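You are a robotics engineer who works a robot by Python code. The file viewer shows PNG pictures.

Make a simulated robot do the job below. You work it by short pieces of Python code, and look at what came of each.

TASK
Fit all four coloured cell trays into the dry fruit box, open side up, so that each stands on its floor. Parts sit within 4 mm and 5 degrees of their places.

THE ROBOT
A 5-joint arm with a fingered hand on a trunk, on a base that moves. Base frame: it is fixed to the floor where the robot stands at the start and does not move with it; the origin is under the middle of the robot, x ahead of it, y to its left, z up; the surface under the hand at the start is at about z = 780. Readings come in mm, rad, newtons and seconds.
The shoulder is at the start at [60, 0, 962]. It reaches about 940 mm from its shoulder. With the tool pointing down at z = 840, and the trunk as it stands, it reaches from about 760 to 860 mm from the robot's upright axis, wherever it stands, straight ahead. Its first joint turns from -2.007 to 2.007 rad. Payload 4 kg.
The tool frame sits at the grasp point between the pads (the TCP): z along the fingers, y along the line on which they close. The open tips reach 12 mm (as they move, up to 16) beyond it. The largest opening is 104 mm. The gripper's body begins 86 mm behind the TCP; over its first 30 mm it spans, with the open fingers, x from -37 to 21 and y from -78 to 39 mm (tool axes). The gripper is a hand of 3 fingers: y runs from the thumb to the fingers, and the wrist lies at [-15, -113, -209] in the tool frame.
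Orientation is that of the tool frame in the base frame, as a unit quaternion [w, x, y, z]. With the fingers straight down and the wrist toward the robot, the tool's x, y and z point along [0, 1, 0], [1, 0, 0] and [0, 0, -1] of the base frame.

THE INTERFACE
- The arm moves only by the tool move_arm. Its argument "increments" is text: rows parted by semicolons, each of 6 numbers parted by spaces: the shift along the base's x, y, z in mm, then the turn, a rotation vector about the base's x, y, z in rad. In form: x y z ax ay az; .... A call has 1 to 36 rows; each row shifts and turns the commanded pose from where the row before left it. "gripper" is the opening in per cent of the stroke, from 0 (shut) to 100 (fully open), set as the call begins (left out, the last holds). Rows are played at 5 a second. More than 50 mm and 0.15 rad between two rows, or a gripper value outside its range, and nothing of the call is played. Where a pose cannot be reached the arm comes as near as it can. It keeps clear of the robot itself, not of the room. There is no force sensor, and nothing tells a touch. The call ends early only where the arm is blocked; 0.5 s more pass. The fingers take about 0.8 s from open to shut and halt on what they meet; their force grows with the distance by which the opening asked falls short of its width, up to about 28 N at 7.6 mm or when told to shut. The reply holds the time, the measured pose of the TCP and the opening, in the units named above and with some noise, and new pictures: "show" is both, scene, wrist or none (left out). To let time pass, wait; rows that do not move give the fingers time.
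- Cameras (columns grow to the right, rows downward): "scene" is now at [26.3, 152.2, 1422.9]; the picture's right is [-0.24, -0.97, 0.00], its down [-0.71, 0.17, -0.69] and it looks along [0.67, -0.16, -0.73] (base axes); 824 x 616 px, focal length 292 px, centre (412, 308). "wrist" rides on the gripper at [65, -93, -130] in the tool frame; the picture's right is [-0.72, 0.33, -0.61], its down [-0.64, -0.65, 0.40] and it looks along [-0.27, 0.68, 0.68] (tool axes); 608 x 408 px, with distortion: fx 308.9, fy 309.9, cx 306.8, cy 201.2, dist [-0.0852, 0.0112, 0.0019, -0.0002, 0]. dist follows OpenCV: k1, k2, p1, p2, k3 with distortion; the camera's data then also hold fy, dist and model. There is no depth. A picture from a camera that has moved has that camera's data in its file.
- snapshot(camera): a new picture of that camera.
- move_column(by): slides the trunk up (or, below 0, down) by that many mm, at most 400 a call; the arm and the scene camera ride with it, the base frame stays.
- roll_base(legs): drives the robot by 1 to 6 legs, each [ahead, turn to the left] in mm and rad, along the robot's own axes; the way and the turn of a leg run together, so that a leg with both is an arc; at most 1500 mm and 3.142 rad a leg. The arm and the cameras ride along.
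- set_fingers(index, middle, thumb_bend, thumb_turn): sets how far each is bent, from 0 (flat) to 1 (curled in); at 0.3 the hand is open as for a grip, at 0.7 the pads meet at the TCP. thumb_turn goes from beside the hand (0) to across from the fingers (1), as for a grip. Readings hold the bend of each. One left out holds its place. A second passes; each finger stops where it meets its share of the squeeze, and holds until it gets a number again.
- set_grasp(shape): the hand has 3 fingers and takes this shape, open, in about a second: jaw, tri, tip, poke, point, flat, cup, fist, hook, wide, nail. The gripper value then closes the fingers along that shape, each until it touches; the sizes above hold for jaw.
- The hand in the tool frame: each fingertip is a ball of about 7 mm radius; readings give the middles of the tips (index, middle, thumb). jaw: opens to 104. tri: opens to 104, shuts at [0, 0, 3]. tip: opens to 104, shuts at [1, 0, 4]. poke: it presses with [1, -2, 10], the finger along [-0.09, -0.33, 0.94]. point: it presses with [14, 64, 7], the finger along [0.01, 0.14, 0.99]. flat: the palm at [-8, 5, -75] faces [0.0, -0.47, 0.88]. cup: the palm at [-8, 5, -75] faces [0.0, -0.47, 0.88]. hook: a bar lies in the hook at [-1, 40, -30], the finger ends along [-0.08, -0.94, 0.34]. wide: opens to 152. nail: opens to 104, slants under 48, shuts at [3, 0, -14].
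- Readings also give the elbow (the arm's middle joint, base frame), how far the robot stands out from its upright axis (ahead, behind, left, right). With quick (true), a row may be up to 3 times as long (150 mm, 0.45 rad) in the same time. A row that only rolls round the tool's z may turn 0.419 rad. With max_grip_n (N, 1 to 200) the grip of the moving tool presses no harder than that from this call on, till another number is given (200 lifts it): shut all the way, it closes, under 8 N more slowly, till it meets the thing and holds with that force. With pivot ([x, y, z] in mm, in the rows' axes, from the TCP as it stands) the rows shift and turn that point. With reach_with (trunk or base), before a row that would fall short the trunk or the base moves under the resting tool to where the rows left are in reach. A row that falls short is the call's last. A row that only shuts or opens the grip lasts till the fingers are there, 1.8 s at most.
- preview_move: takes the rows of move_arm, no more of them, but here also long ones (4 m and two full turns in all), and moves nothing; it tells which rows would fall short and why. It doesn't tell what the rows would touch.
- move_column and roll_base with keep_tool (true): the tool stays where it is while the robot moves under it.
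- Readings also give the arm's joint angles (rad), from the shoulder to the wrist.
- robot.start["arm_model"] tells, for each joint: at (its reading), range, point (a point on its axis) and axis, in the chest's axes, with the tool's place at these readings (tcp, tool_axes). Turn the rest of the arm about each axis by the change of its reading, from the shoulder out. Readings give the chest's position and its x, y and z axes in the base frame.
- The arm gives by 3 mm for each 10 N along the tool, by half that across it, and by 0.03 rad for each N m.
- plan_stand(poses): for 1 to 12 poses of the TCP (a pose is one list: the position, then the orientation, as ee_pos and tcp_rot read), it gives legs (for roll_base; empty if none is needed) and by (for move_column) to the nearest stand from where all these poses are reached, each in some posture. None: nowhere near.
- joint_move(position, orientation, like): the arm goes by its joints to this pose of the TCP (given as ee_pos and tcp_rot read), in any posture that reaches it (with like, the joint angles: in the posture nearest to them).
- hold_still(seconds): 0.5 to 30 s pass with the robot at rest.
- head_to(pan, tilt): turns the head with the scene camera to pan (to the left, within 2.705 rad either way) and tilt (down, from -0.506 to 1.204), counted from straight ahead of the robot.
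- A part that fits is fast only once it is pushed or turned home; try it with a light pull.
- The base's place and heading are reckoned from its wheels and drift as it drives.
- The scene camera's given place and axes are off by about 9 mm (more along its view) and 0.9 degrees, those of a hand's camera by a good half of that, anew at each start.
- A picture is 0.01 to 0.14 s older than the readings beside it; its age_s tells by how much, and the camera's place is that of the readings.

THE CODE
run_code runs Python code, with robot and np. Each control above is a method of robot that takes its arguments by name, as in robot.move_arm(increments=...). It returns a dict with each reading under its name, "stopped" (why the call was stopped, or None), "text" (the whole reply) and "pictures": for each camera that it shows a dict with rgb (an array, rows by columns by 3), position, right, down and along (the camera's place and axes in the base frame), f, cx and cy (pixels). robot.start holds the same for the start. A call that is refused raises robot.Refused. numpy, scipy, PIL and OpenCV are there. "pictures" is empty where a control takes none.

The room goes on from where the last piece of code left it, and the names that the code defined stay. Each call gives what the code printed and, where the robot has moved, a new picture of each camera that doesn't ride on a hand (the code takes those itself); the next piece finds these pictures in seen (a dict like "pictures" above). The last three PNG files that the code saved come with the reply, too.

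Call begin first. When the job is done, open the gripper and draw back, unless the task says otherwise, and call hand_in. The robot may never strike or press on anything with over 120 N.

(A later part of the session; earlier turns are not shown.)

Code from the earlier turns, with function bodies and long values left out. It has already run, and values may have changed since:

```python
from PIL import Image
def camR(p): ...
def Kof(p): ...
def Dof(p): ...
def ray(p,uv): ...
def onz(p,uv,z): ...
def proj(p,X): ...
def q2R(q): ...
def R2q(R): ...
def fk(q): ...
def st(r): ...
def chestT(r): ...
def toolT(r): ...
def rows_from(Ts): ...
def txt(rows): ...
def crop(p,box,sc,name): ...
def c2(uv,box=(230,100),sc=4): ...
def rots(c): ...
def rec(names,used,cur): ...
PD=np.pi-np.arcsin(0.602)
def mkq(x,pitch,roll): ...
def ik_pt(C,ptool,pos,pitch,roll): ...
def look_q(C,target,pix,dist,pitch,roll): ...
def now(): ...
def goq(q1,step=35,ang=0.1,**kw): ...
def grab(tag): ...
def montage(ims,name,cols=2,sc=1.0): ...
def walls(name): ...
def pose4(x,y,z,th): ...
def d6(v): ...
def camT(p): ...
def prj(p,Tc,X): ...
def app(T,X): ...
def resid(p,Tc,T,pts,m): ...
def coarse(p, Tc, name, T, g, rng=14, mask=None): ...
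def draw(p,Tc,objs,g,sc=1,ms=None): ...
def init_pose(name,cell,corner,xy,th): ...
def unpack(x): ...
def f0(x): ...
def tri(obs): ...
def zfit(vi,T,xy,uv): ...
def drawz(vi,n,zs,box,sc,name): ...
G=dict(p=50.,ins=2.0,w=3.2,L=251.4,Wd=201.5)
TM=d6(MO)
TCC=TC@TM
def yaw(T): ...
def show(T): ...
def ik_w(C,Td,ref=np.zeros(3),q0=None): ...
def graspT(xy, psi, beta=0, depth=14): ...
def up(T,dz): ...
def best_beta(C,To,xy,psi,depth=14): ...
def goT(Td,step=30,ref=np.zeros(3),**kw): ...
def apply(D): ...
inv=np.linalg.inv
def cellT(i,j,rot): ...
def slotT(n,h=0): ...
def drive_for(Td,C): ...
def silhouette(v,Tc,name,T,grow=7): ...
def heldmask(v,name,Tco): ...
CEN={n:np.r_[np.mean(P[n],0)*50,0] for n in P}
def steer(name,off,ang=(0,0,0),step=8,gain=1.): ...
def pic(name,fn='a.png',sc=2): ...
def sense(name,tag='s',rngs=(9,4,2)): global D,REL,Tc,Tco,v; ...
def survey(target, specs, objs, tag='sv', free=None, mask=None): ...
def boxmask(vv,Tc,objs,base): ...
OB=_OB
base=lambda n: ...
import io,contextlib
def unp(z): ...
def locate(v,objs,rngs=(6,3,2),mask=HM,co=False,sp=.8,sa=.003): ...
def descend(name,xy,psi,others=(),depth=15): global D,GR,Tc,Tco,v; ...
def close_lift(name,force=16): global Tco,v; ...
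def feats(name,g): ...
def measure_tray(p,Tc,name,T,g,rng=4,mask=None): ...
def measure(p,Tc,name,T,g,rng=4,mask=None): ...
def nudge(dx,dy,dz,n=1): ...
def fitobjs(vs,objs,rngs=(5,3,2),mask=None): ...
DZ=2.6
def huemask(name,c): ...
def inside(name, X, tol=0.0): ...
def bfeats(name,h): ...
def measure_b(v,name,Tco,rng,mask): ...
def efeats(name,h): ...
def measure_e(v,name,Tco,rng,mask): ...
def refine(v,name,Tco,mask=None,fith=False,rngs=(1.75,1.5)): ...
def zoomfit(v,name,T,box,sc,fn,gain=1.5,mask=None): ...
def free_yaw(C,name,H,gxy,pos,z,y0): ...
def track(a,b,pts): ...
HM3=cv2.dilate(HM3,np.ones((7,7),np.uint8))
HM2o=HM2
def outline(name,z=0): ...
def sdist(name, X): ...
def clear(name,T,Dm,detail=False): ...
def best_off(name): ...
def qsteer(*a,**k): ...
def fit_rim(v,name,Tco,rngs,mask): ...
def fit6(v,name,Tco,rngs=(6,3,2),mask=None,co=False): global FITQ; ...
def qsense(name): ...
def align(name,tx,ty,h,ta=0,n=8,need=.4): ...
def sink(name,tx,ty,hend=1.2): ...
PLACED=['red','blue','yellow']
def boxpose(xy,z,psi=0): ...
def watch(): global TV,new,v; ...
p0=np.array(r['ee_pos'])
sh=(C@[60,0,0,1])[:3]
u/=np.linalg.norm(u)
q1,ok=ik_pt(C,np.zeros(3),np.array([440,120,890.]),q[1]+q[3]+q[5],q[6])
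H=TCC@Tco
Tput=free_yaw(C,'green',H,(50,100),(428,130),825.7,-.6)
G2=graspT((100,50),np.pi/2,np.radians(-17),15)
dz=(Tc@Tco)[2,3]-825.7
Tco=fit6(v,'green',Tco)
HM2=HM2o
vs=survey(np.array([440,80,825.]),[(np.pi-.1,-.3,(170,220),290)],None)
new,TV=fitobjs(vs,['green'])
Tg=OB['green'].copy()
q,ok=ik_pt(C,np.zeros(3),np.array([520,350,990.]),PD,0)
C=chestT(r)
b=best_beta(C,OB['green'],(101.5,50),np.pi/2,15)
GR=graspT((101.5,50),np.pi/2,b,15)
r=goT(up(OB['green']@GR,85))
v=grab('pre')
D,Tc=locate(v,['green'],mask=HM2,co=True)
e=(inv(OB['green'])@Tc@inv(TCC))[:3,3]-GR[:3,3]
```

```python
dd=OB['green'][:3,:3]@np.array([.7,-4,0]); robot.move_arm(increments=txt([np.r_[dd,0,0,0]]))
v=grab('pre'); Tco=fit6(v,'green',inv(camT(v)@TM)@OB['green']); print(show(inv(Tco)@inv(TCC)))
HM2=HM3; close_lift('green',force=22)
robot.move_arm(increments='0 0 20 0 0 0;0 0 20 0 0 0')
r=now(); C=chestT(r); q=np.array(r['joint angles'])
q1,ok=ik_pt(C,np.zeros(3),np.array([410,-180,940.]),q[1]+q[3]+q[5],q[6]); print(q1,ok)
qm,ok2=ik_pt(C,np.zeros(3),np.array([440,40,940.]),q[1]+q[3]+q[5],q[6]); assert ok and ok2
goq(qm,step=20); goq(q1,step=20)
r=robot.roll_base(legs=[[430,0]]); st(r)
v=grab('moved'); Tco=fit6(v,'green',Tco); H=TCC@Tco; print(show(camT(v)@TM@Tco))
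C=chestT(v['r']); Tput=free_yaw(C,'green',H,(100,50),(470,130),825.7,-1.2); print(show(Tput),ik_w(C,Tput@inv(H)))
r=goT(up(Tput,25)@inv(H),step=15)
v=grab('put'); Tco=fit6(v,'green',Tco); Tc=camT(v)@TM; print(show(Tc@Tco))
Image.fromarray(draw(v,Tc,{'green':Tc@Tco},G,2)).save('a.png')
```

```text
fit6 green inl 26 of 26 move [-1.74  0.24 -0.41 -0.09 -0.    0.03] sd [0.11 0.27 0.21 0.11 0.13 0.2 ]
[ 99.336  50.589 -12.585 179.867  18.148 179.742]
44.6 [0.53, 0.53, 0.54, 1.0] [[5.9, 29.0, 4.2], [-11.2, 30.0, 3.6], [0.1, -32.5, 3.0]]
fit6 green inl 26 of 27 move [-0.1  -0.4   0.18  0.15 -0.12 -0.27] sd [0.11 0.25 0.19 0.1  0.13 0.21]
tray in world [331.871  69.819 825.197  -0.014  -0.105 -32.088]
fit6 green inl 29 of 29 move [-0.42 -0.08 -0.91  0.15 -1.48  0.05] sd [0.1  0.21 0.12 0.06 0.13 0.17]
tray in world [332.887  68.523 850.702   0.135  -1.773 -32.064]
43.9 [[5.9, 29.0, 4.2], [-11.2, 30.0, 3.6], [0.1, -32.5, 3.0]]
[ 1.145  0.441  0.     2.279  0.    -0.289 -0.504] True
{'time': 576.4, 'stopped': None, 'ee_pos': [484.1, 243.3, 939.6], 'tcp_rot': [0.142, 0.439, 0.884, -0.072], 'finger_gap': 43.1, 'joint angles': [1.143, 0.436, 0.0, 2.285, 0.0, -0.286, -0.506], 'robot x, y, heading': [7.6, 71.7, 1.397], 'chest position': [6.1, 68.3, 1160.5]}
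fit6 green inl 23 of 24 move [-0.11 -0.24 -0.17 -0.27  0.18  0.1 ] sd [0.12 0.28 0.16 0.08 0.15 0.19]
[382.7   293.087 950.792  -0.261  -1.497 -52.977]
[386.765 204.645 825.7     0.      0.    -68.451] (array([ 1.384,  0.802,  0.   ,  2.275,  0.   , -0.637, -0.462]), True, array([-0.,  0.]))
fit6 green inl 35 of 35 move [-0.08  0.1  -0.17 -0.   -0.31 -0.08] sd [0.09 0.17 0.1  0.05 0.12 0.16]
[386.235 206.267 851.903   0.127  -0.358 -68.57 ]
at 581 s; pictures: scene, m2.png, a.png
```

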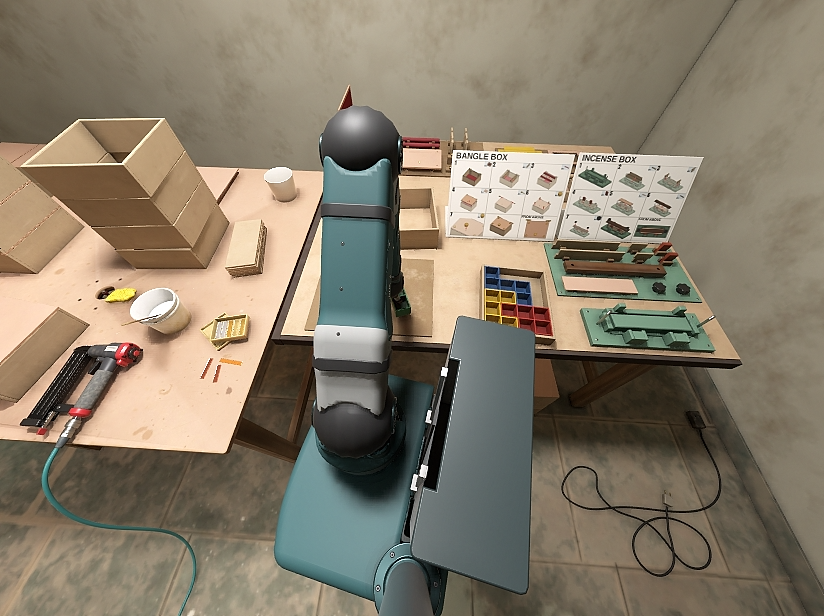

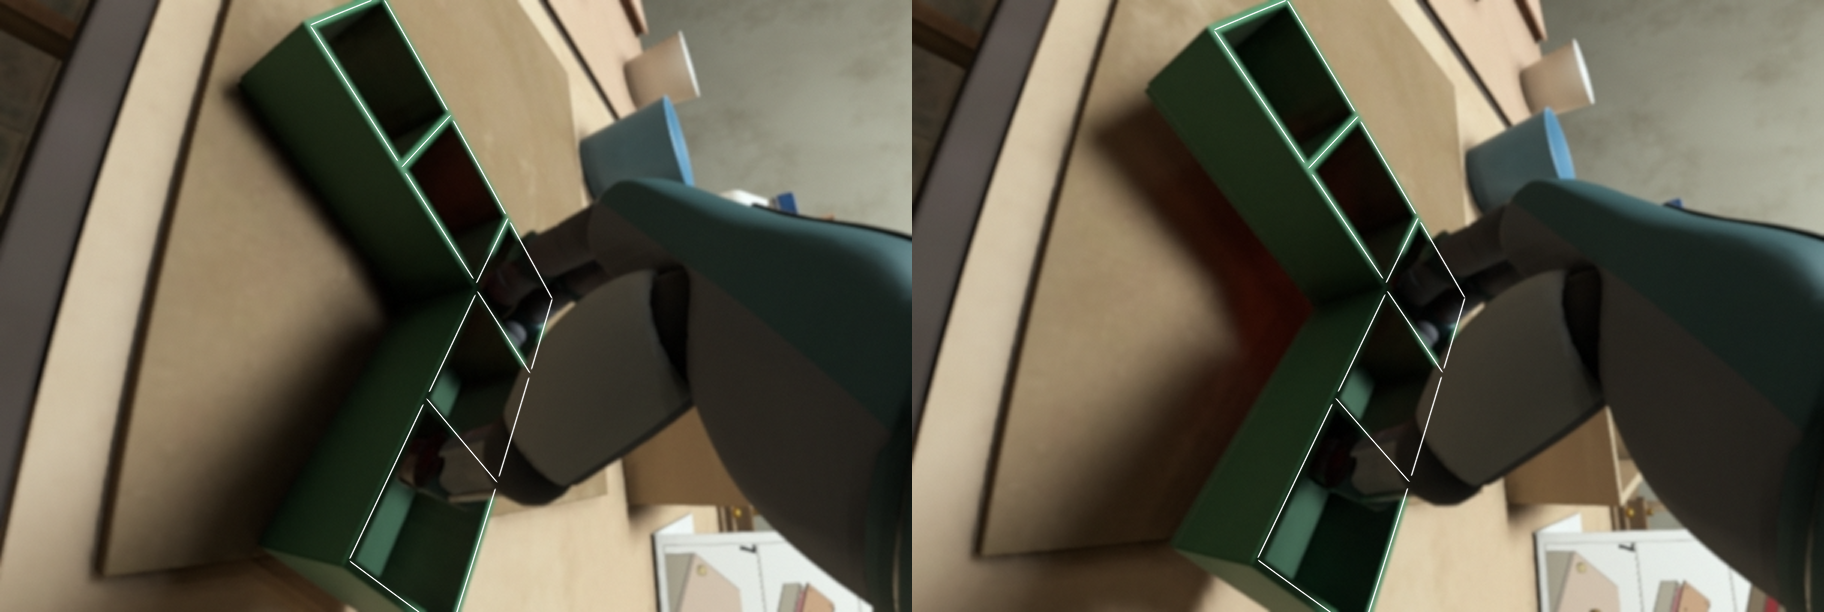

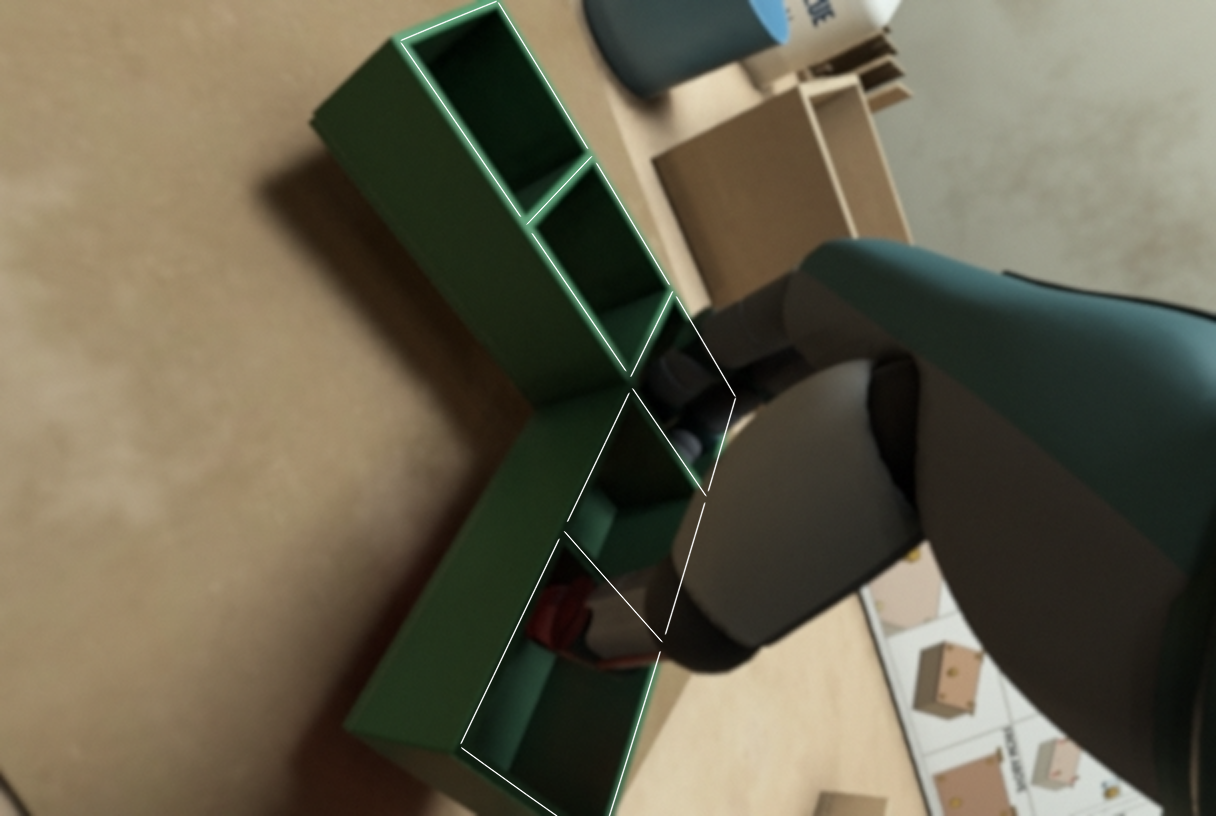

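```python
dz=(Tc@Tco)[2,3]-825.7
robot.move_arm(increments=txt([[0,0,-(dz-3)/2,0,0,0]]*2+[[0,0,-2,0,0,0],[0,0,-1.2,0,0,0]]))
v=grab('put'); Tco=fit6(v,'green',Tco); OB['green']=camT(v)@TM@Tco; print(show(OB['green'])); OB['green']=pose4(*OB['green'][:2,3],825.7,yaw(OB['green']))
r=robot.move_arm(increments='0 0 0 0 0 0;0 0 0 0 0 0',gripper=64); print(r['finger_gap'])
r=robot.move_arm(increments='0 0 10 0 0 0;0 0 20 0 0 0;0 0 30 0 0 0;0 0 30 0 0 0;0 0 30 0 0 0'); HM2=HM2o
C=chestT(r); GR=graspT((99.5,50),np.pi/2,np.radians(-2.5),16)
d,sol,cp=drive_for(OB['green']@GR,C); print(d,sol,cp); print('place',drive_for(slotT('green',30)@GR,C))
q,ok=ik_pt(C,np.zeros(3),np.array([490,250,960.]),PD,0); r=goq(q,gripper=68)
r=robot.roll_base(legs=[[d,0]]); st(r); C=chestT(r)
b=best_beta(C,OB['green'],(99.5,50),np.pi/2,16); GR=graspT((99.5,50),np.pi/2,b,16); print(np.degrees(b))
r=goT(up(OB['green']@GR,80))
v=grab('pre'); D,Tc=locate(v,['green'],mask=HM2,co=True); apply(D)
descend('green',(99,50),np.pi/2,[],depth=16)
e=(inv(OB['green'])@Tc@inv(TCC))[:3,3]-GR[:3,3]; print(e)
```

```text
fit6 green inl 34 of 34 move [ 0.05 -0.04  0.15 -0.07  0.11  0.03] sd [0.09 0.16 0.1  0.06 0.12 0.16]
[386.38  206.366 825.674   0.066  -0.049 -68.528]
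67.6
-167.86139548550346 (array([ 1.078,  0.84 ,  0.   ,  2.068,  0.   , -0.413, -0.073]), True, array([-0., -0.])) [ -21.626  -96.26  1160.5  ]
place (np.float64(-410.0885153215138), (array([ 1.514,  0.868,  0.   ,  1.801,  0.   , -0.175, -0.072]), True, array([-0.,  0.])), array([ -64.089, -334.732, 1160.5  ]))
{'time': 589.7, 'stopped': None, 'ee_pos': [458.6, 83.5, 959.6], 'tcp_rot': [0.0, 0.624, 0.782, -0.001], 'finger_gap': 70.9, 'joint angles': [1.171, 0.398, 0.0, 2.231, 0.0, -0.131, -0.002], 'robot x, y, heading': [-24.1, -96.9, 1.396], 'chest position': [-24.1, -98.9, 1161.3]}
-2.370741028249456
locate {'green': 64} shift [-1.5 -3.9] deg 0.18 cam [-0.4  0.2  0.4 -0.7  0.8 -1.1] res 0.07
beta -2.6754693356051726
locate {'green': 52} shift [1.21 1.32] deg -0.03 cam [ 0.2 -0.1 -0.2  0.6  1.7 -0.3] res 0.05
tool in tray [  96.325   52.8     23.855 -179.827    2.519  179.808] [ 97.638  50.    -12.56  180.      2.675 180.   ]
locate {'green': 41} shift [-1.16 -0.15] deg -0.04 cam [-0.6  0.3  0.6  1.4  2.   0.3] res 0.07
tool in tray [  94.872   51.795  -13.01  -179.879    2.362  179.878] [ 97.638  50.    -12.56  180.      2.675 180.   ]
fit6 green inl 41 of 41 move [-0.01 -0.03  0.05 -0.07 -0.   -0.03] sd [0.06 0.07 0.12 0.09 0.09 0.05]
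[-2.766  1.795 -0.45 ]
at 599 s; pictures: scene, m.png
```

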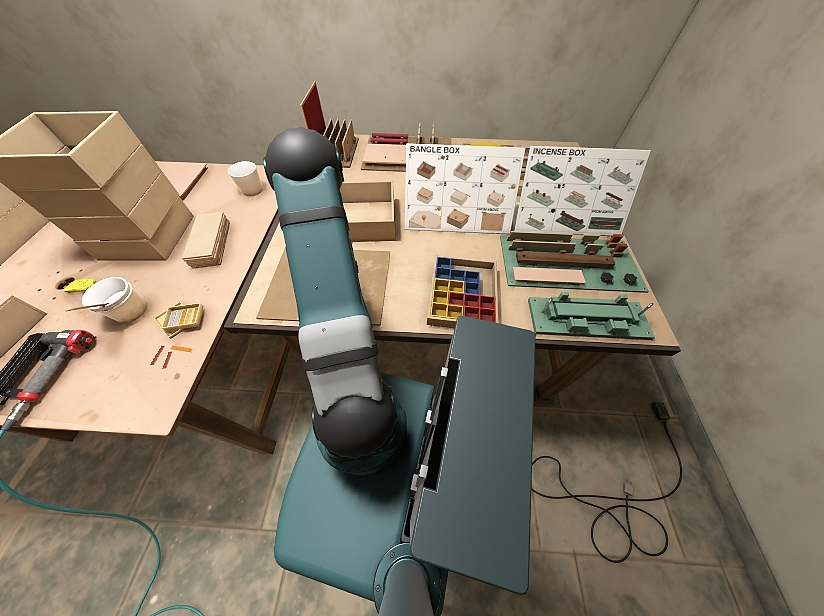

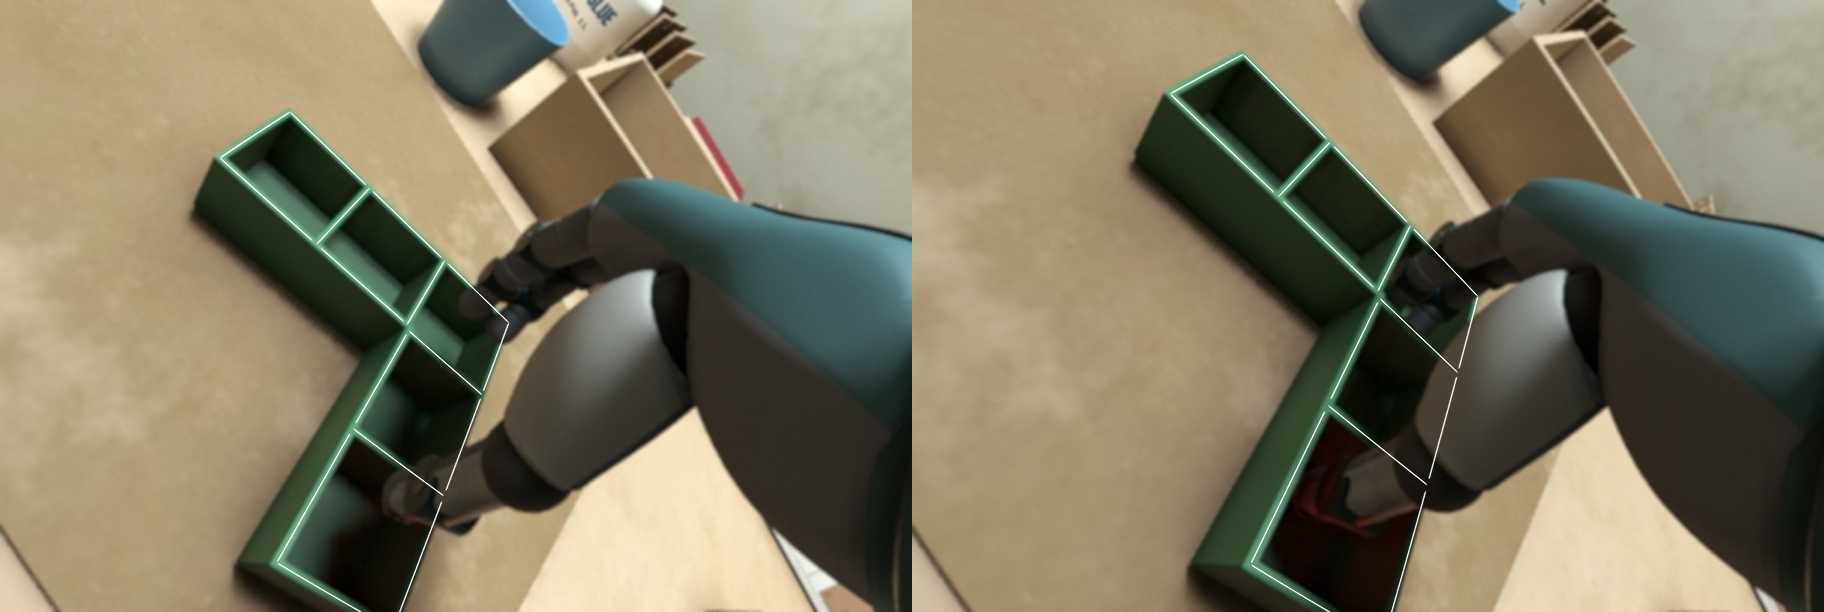

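```python
dd=OB['green'][:3,:3]@np.array([1.0,-1.2,0]); robot.move_arm(increments=txt([np.r_[dd,0,0,0]]))
v=grab('pre'); Tco=fit6(v,'green',inv(camT(v)@TM)@OB['green']); print(show(inv(Tco)@inv(TCC)))
HM2=HM3; close_lift('green',force=22)
robot.move_arm(increments='0 0 25 0 0 0;0 0 25 0 0 0;0 0 25 0 0 0')
r=now(); C=chestT(r); q=np.array(r['joint angles'])
q1,ok=ik_pt(C,np.zeros(3),np.array([540,-70,925.]),q[1]+q[3]+q[5],q[6]); assert ok; goq(q1,step=15)
v=grab('lift'); Tco=fit6(v,'green',Tco); H=TCC@Tco; print(show(camT(v)@TM@Tco))
D,Tc=locate(v,['yellow','blue','box'],mask=heldmask(v,'green',Tco),co=False,rngs=(12,5,2))
Image.fromarray(draw(v,Tc,{**{n:D@OB[n] for n in ['box']+PLACED},'green':Tc@Tco},G,2)).save('a.png')
C=chestT(v['r']); d,sol,cp=drive_for(slotT('green',35)@inv(H),C); print(d,sol,cp)
```

```text
fit6 green inl 42 of 42 move [-0.18 -1.07  1.07 -0.2  -0.09  0.02] sd [0.06 0.08 0.12 0.09 0.09 0.05]
[  95.883   51.588  -13.16  -179.933    2.431  179.863]
47.2 [0.53, 0.53, 0.51, 1.0] [[5.5, 28.3, 4.4], [-10.9, 28.5, 4.5], [-0.1, -34.3, 3.1]]
fit6 green inl 47 of 47 move [ 0.53 -0.35  0.33  0.   -0.02 -0.81] sd [0.07 0.08 0.12 0.09 0.09 0.05]
tray in world [384.199 204.233 826.674  -0.171  -0.009 -69.247]
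fit6 green inl 47 of 47 move [-0.34  0.08 -0.75 -0.08 -1.34 -0.09] sd [0.06 0.08 0.13 0.09 0.09 0.05]
tray in world [383.884 204.331 855.404  -0.196  -1.373 -69.268]
43.9 [[5.5, 28.3, 4.4], [-11.6, 29.1, 4.6], [0.3, -33.4, 2.6]]
fit6 green inl 45 of 45 move [-0.28 -0.47 -0.16 -0.01 -0.17  0.94] sd [0.04 0.07 0.11 0.1  0.09 0.05]
[489.008  30.462 934.582  -0.092  -1.508 -90.937]
locate {'yellow': 0, 'blue': 16, 'box': 9} shift [0.51 6.73] deg 0.08 cam [ 0.3 -0.1 -0.3  0.   3.5 -1.4] res 0.03
-262.07719056004026 (array([ 1.478,  0.87 ,  0.   ,  1.781,  0.   , -0.156, -0.026]), True, array([-0.,  0.])) [ -70.126 -357.089 1161.3  ]
at 609 s; pictures: scene, m2.png, a.png
```

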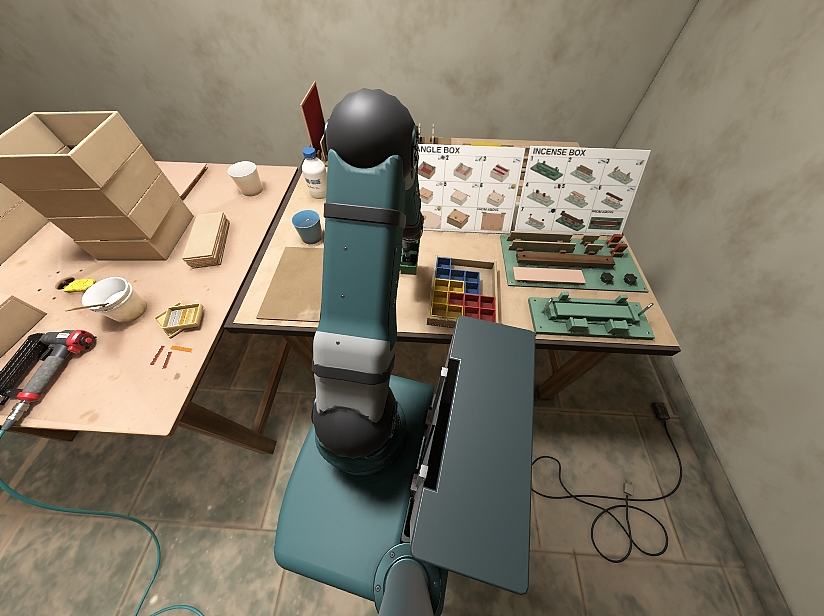

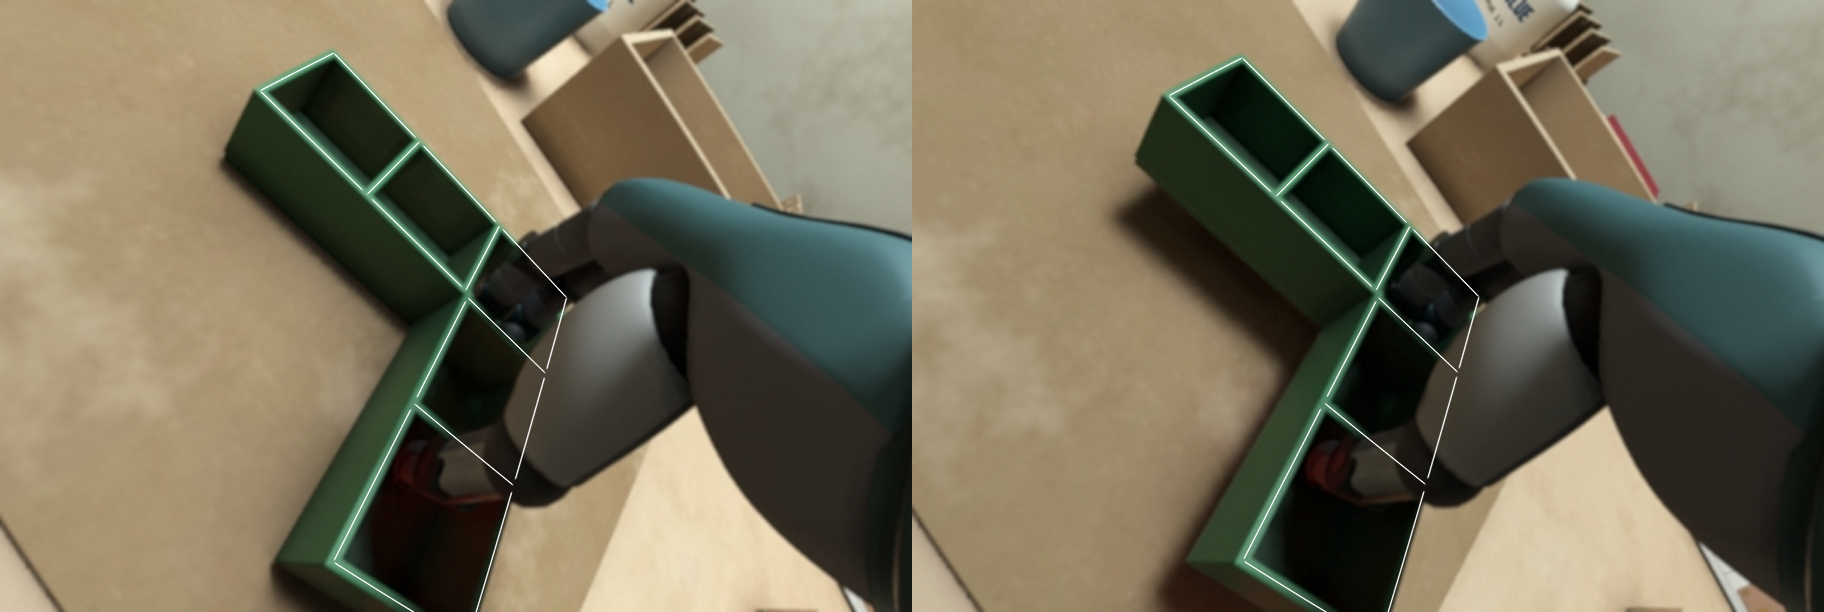

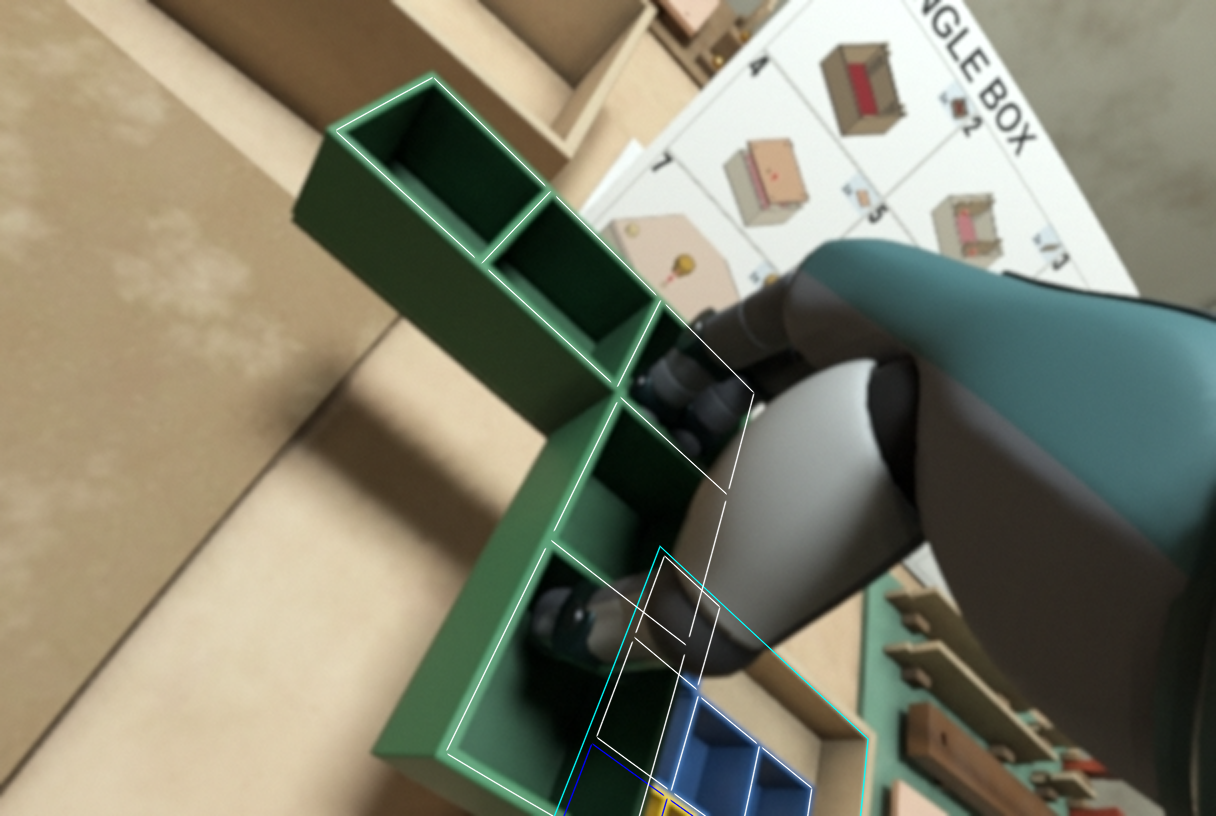

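```python
apply(D); d,sol,cp=drive_for(slotT('green',35)@inv(H),C)
r=robot.roll_base(legs=[[d,0]]); st(r)
v=grab('moved'); Tco=fit6(v,'green',Tco); H=TCC@Tco
D,Tc=locate(v,['blue','yellow','red','box'],mask=heldmask(v,'green',Tco),co=True,rngs=(8,4,2)); im1=pic('green',None,1.5); apply(D); D=np.eye(4)
goT(slotT('green',60)@inv(H),step=12)
sense('green'); apply(D); D=np.eye(4); print(clear('green',Tc@Tco,D,True)); montage([im1,pic('green',None,1.5)],'m.png')
```

```text
{'time': 611.0, 'stopped': None, 'ee_pos': [491.5, -325.2, 925.8], 'tcp_rot': [0.015, 0.712, 0.702, -0.017], 'finger_gap': 43.6, 'joint angles': [1.47, 0.607, 0.0, 1.988, 0.0, -0.098, -0.075], 'robot x, y, heading': [-72.6, -356.5, 1.397], 'chest position': [-70.1, -356.6, 1160.1]}
fit6 green inl 36 of 36 move [-0.4   0.15  0.03  0.11  0.19 -0.18] sd [0.06 0.08 0.13 0.13 0.12 0.07]
locate {'blue': 52, 'yellow': 42, 'red': 38, 'box': 0} shift [-0.24 -0.59] deg 0.1 cam [-0.3  0.2  0.3  1.   4.2 -0.4] res 0.1
fit6 green inl 34 of 35 move [-0.    0.11 -0.22  0.27 -0.11  0.11] sd [0.04 0.06 0.09 0.16 0.09 0.07]
locate {'box': 0, 'red': 13, 'blue': 64, 'yellow': 19} shift [-1.13 -0.45] deg -0.11 cam [ 0.4 -0.2 -0.4  0.3  5.6 -1.5] res 0.12
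>> t 614.6 off(box axes) [ 1.4  -0.21 60.45] deg [-0.07 -0.7   0.05] tcp [536.9, -328.8, 872.1] gap 43.6
{'far': 0.06, 'right': 1.21, 'red': 2.82, 'blue': 0.83}
at 615 s; pictures: scene, m.png
```

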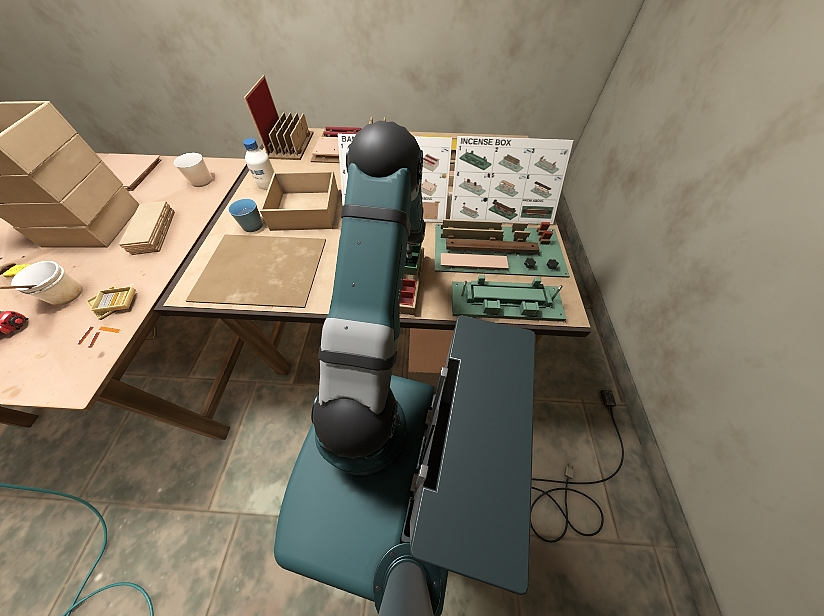

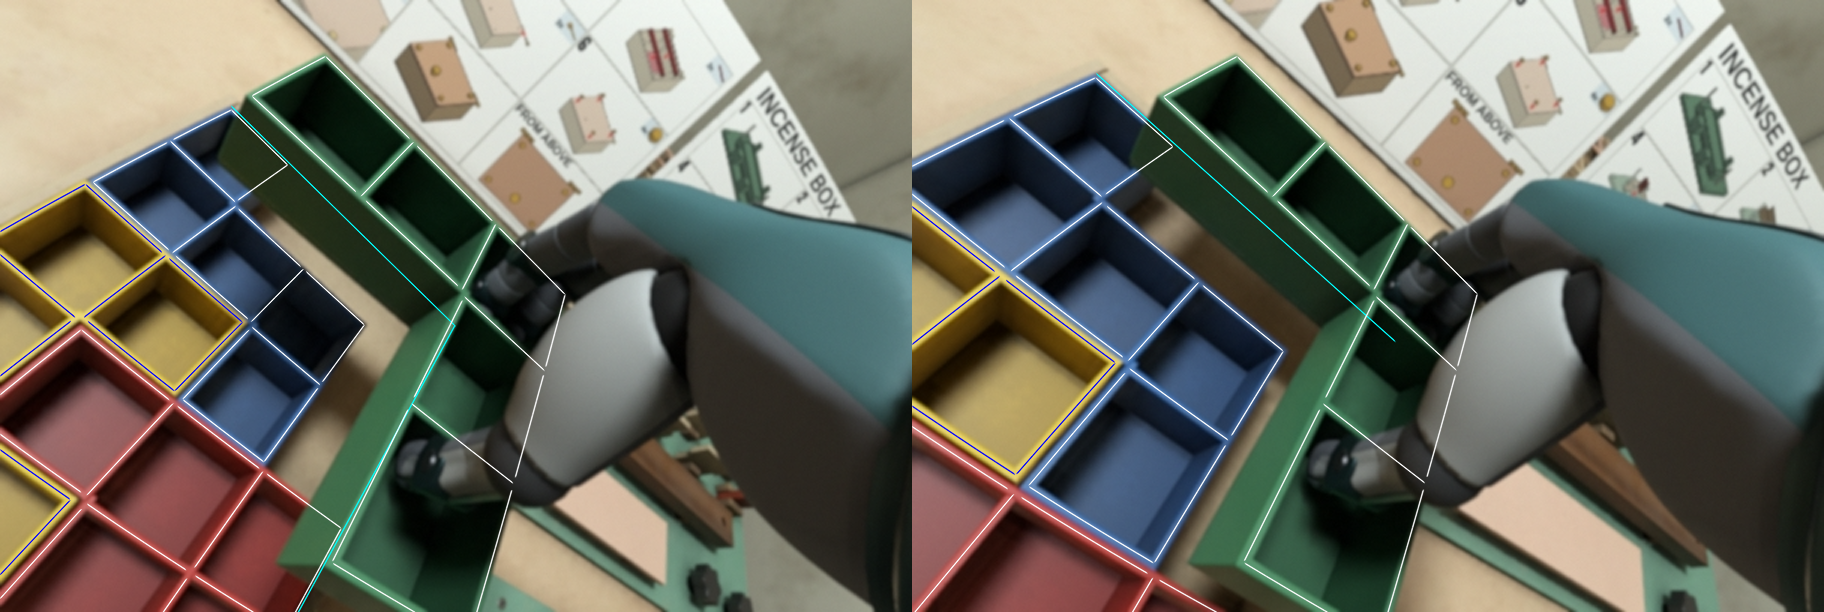

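```python
print([OB[n][2,3] for n in PLACED],OB['box'][2,3])
for n in PLACED: OB[n][2,3]=OB['box'][2,3]+DZ
qsense('green'); qsteer('green',(0,-.4,45),step=4)
ok=align('green',0,-.4,38.3,ta=0,need=.5)
if ok:
    nudge(0,0,-6.5,2); qsense('green')
pic('green');
```

```text
[np.float64(824.6234133626104), np.float64(825.134131360196), np.float64(824.9715592243542)] 822.5146683260716
t 615.1 off [ 1.43 -0.15 60.42] deg [-0.07 -0.63  0.05] clr {'far': 0.02, 'right': 1.26, 'red': 2.86, 'blue': 0.78} z 872.1 (34, 35) box [-0.2 -0. ]
t 616.8 off [-0.23 -0.2  45.01] deg [-0.1   0.02  0.08] clr {'far': 1.65, 'right': 1.17, 'red': 1.23, 'blue': 0.87} z 857.6 (34, 34) box [ 0.7 -0.6]
t 618.3 off [-0.16  0.09 38.73] deg [-0.12  0.1  -0.21] clr {'far': 1.32, 'right': 1.4, 'red': 1.03, 'blue': 0.1} z 851.6 (34, 34) box [ 0.8 -1.7]
t 619.0 off [-0.17  0.09 38.7 ] deg [-0.1   0.1  -0.21] clr {'far': 1.33, 'right': 1.39, 'red': 1.02, 'blue': 0.1} z 851.5 (34, 34) box [ 0.8 -1.7]
t 620.0 off [ 0.01 -0.26 38.27] deg [-0.21  0.1  -0.37] clr {'far': 0.88, 'right': 0.89, 'red': 1.06, 'blue': 0.2} z 851.1 (34, 34) box [ 0.8 -1.8]
t 621.0 off [ 0.44 -0.68 38.75] deg [-0.64 -0.04 -1.23] clr {'far': -0.96, 'right': -0.34, 'red': 0.68, 'blue': -0.82} z 851.5 (34, 34) box [ 0.7 -1.7]
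t 622.2 off [ 0.08 -0.63 37.91] deg [-1.58 -0.13  0.2 ] clr {'far': 1.23, 'right': 0.56, 'red': 1.65, 'blue': 1.48} z 849.0 (35, 35) box [ 0.4 -0.7]
t 623.3 off [ 0.14 -1.21 31.07] deg [-1.3   0.07  0.15] clr {'far': 1.23, 'right': 0.06, 'red': 1.66, 'blue': 1.99} z 843.8 (35, 36) box [ 1.3 -0.7]
at 623 s; pictures: scene, a.png
```

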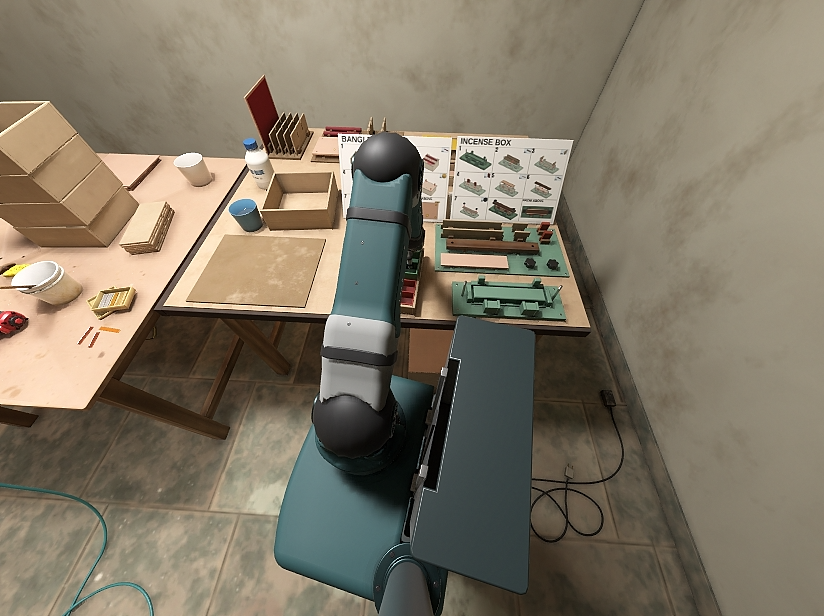

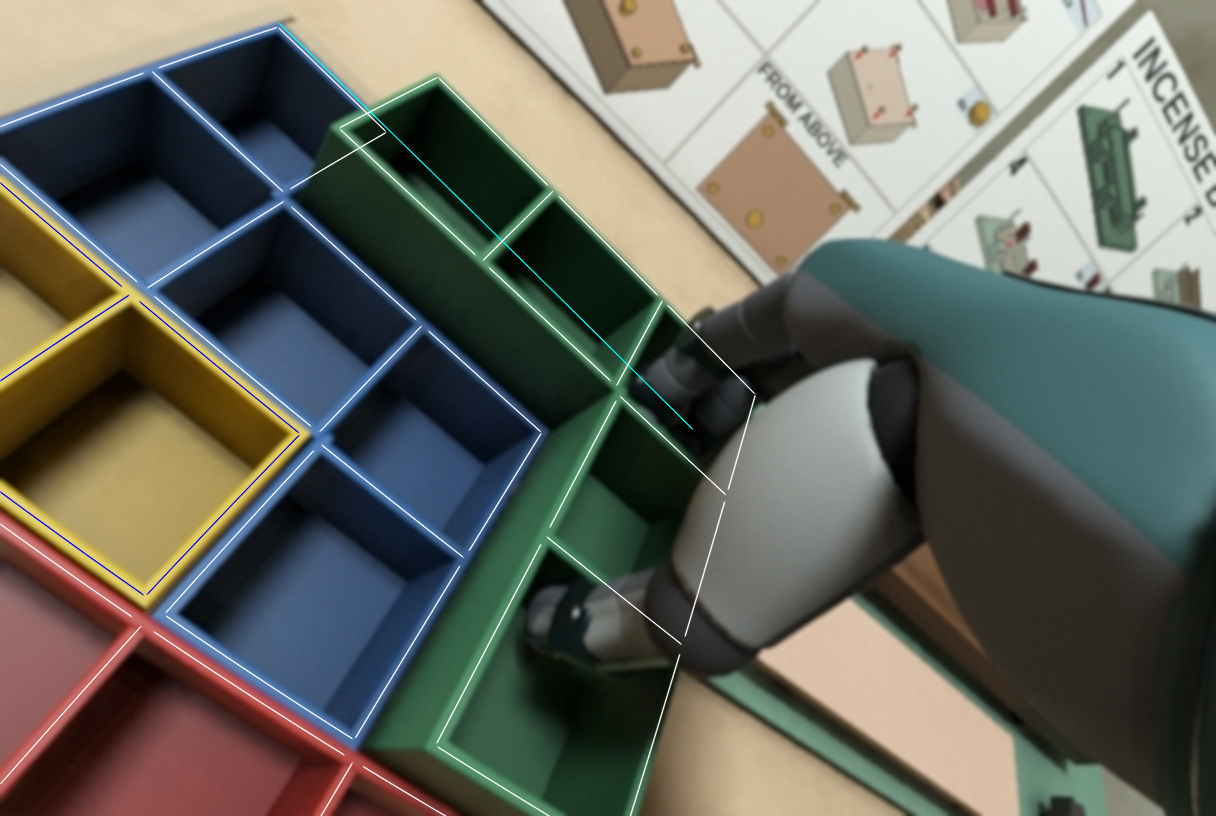

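```python
nudge(0,.6,0); qsense('green')
print(sink('green',0,-.5)); pic('green');
```

```text
t 624.4 off [-0.03 -0.77 31.7 ] deg [-1.32  0.08  0.57] clr {'far': 0.99, 'right': -0.19, 'red': 1.62, 'blue': 1.29} z 845.0 (36, 37) box [1.1 0.4]
t 625.7 off [-0.1  -0.01 26.16] deg [-1.61  0.11  0.76] clr {'far': 0.88, 'right': 0.27, 'red': 1.57, 'blue': 0.34} z 838.6 (36, 36) box [ 2.3 -0.1]
t 626.9 off [ 0.21 -0.75 20.23] deg [-1.43  0.16  0.31] clr {'far': 0.99, 'right': 0.26, 'red': 1.83, 'blue': 1.5} z 833.5 (38, 38) box [ 0.7 -0.2]
t 628.1 off [ 0.06 -0.88 14.7 ] deg [-1.72  0.34  0.23] clr {'far': 1.22, 'right': 0.27, 'red': 1.65, 'blue': 1.69} z 826.9 (40, 40) box [ 0.1 -0. ]
t 629.3 off [-0.29 -0.05  8.61] deg [-1.49  0.27  0.71] clr {'far': 1.11, 'right': 0.3, 'red': 1.37, 'blue': 0.42} z 821.4 (40, 41) box [0.2 0.1]
t 630.7 off [ 0.18 -0.82  2.8 ] deg [-1.45  0.08  0.28] clr {'far': 1.05, 'right': 0.24, 'red': 1.8, 'blue': 1.6} z 814.6 (40, 40) box [ 0.5 -0.4]
t 631.7 off [ 0.19 -0.84  1.83] deg [-0.74  0.14  0.26] clr {'far': 1.06, 'right': 0.24, 'red': 1.81, 'blue': 1.66} z 814.0 (39, 40) box [0.6 0.8]
t 632.8 off [-0.39 -0.07  1.15] deg [-0.43  0.41  0.36] clr {'far': 1.55, 'right': 0.85, 'red': 1.23, 'blue': 0.8} z 812.4 (38, 40) box [-0.9 -0.1]
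True
at 633 s; pictures: scene, a.png
```

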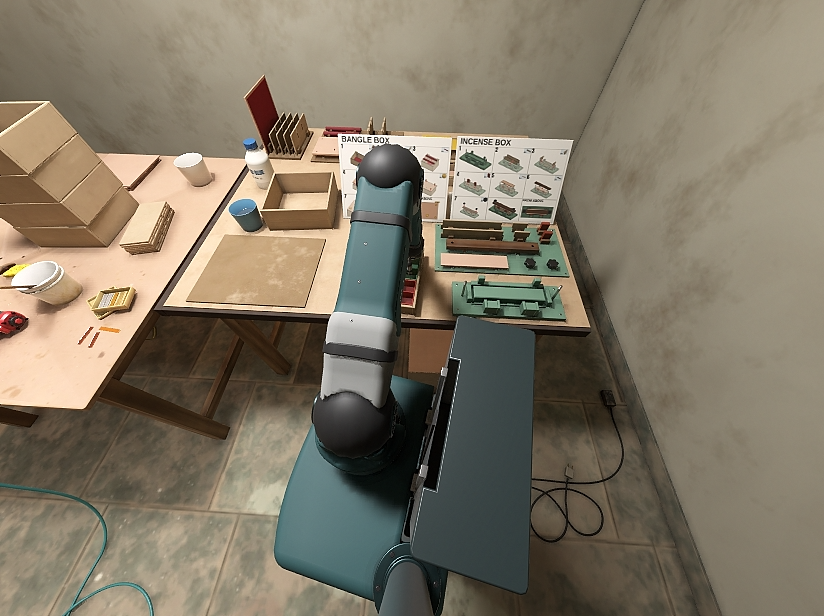

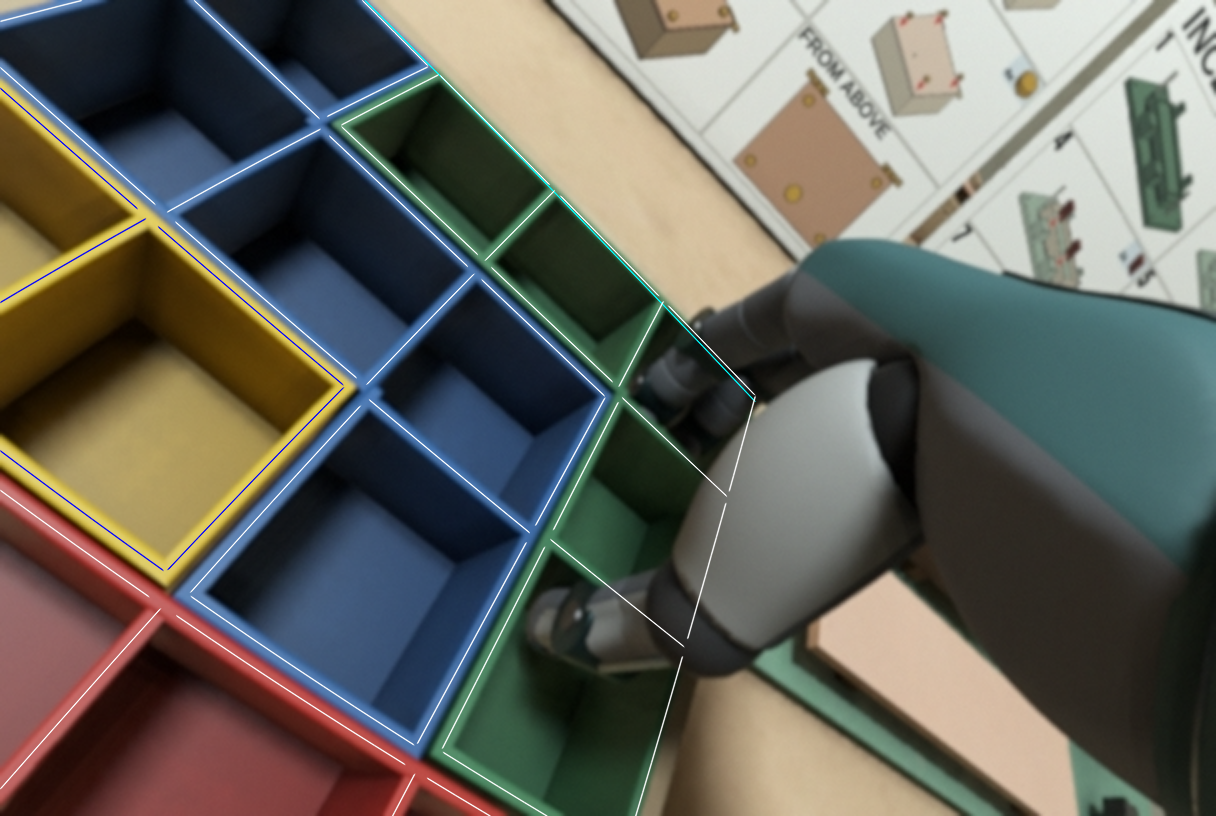

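```python
nudge(0,0,-1.0); qsense('green')
apply(D); OB['green']=slotT('green')
r=robot.move_arm(increments='0 0 0 0 0 0;0 0 0 0 0 0',gripper=62); print(r['finger_gap'])
r=robot.move_arm(increments='0 0 10 0 0 0;0 0 20 0 0 0;0 0 30 0 0 0;0 0 30 0 0 0;0 0 30 0 0 0')
PLACED=['red','blue','yellow','green']; HM2=HM2o
vs=survey(OB['box'][:3,3]+[0,0,0],[(np.pi,-.5,(160,190),300),(np.pi,-2.1,(160,190),300),(np.pi,1.1,(160,190),300),(np.pi-.35,.2,(170,190),320)],None)
_bm=boxmask; boxmask=lambda vv,Tc,objs,base: base
new,TV=fitobjs(vs,['box']+PLACED,rngs=(4,2,1.5)); print(show(new['box']),show(OB['box']))
for n in PLACED:
    zs=[]
    for a,b in zip(vs,TV):
        with contextlib.redirect_stdout(io.StringIO()): T=b@fit6(a,n,inv(b)@new[n])
        zs.append(show(inv(new['box'])@T@pose4(*CEN[n],0))[[2,3,4]])
    print(n,'height over rim, tilts',np.median(zs,0).round(2))
montage(vs,'m.png',2,1.5)
```

```text
t 633.6 off [-0.35 -0.06  1.15] deg [-0.42  0.34  0.36] clr {'far': 1.51, 'right': 0.84, 'red': 1.28, 'blue': 0.79} z 812.4 (37, 40) box [-0.9 -0.1]
65.3
n [(0, 'box', 32), (0, 'red', 75), (0, 'blue', 80), (0, 'yellow', 73), (0, 'green', 71), (1, 'box', 32), (1, 'red', 72), (1, 'blue', 69), (1, 'yellow', 74), (1, 'green', 78), (2, 'box', 32), (2, 'red', 71), (2, 'blue', 74), (2, 'yellow', 80), (2, 'green', 80), (3, 'box', 39), (3, 'red', 75), (3, 'blue', 79), (3, 'yellow', 77), (3, 'green', 65)] res 0.1326568090193095
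red off [1.21 1.1  1.34] yaw 0.19
blue off [0.62 1.95 1.83] yaw 0.23
yellow off [1.1  2.4  1.81] yaw 0.16
green off [2.27 2.09 2.07] yaw 0.59
[ 486.815 -256.395  819.964    0.       0.      -3.206] [ 486.74  -254.537  822.515    0.       0.      -3.322]
red height over rim, tilts [ 4.18  0.26 -0.11]
blue height over rim, tilts [ 4.52 -0.08 -0.02]
yellow height over rim, tilts [ 4.53  0.13 -0.26]
green height over rim, tilts [ 4.91 -0.71  0.6 ]
at 657 s; pictures: scene, m.png
```

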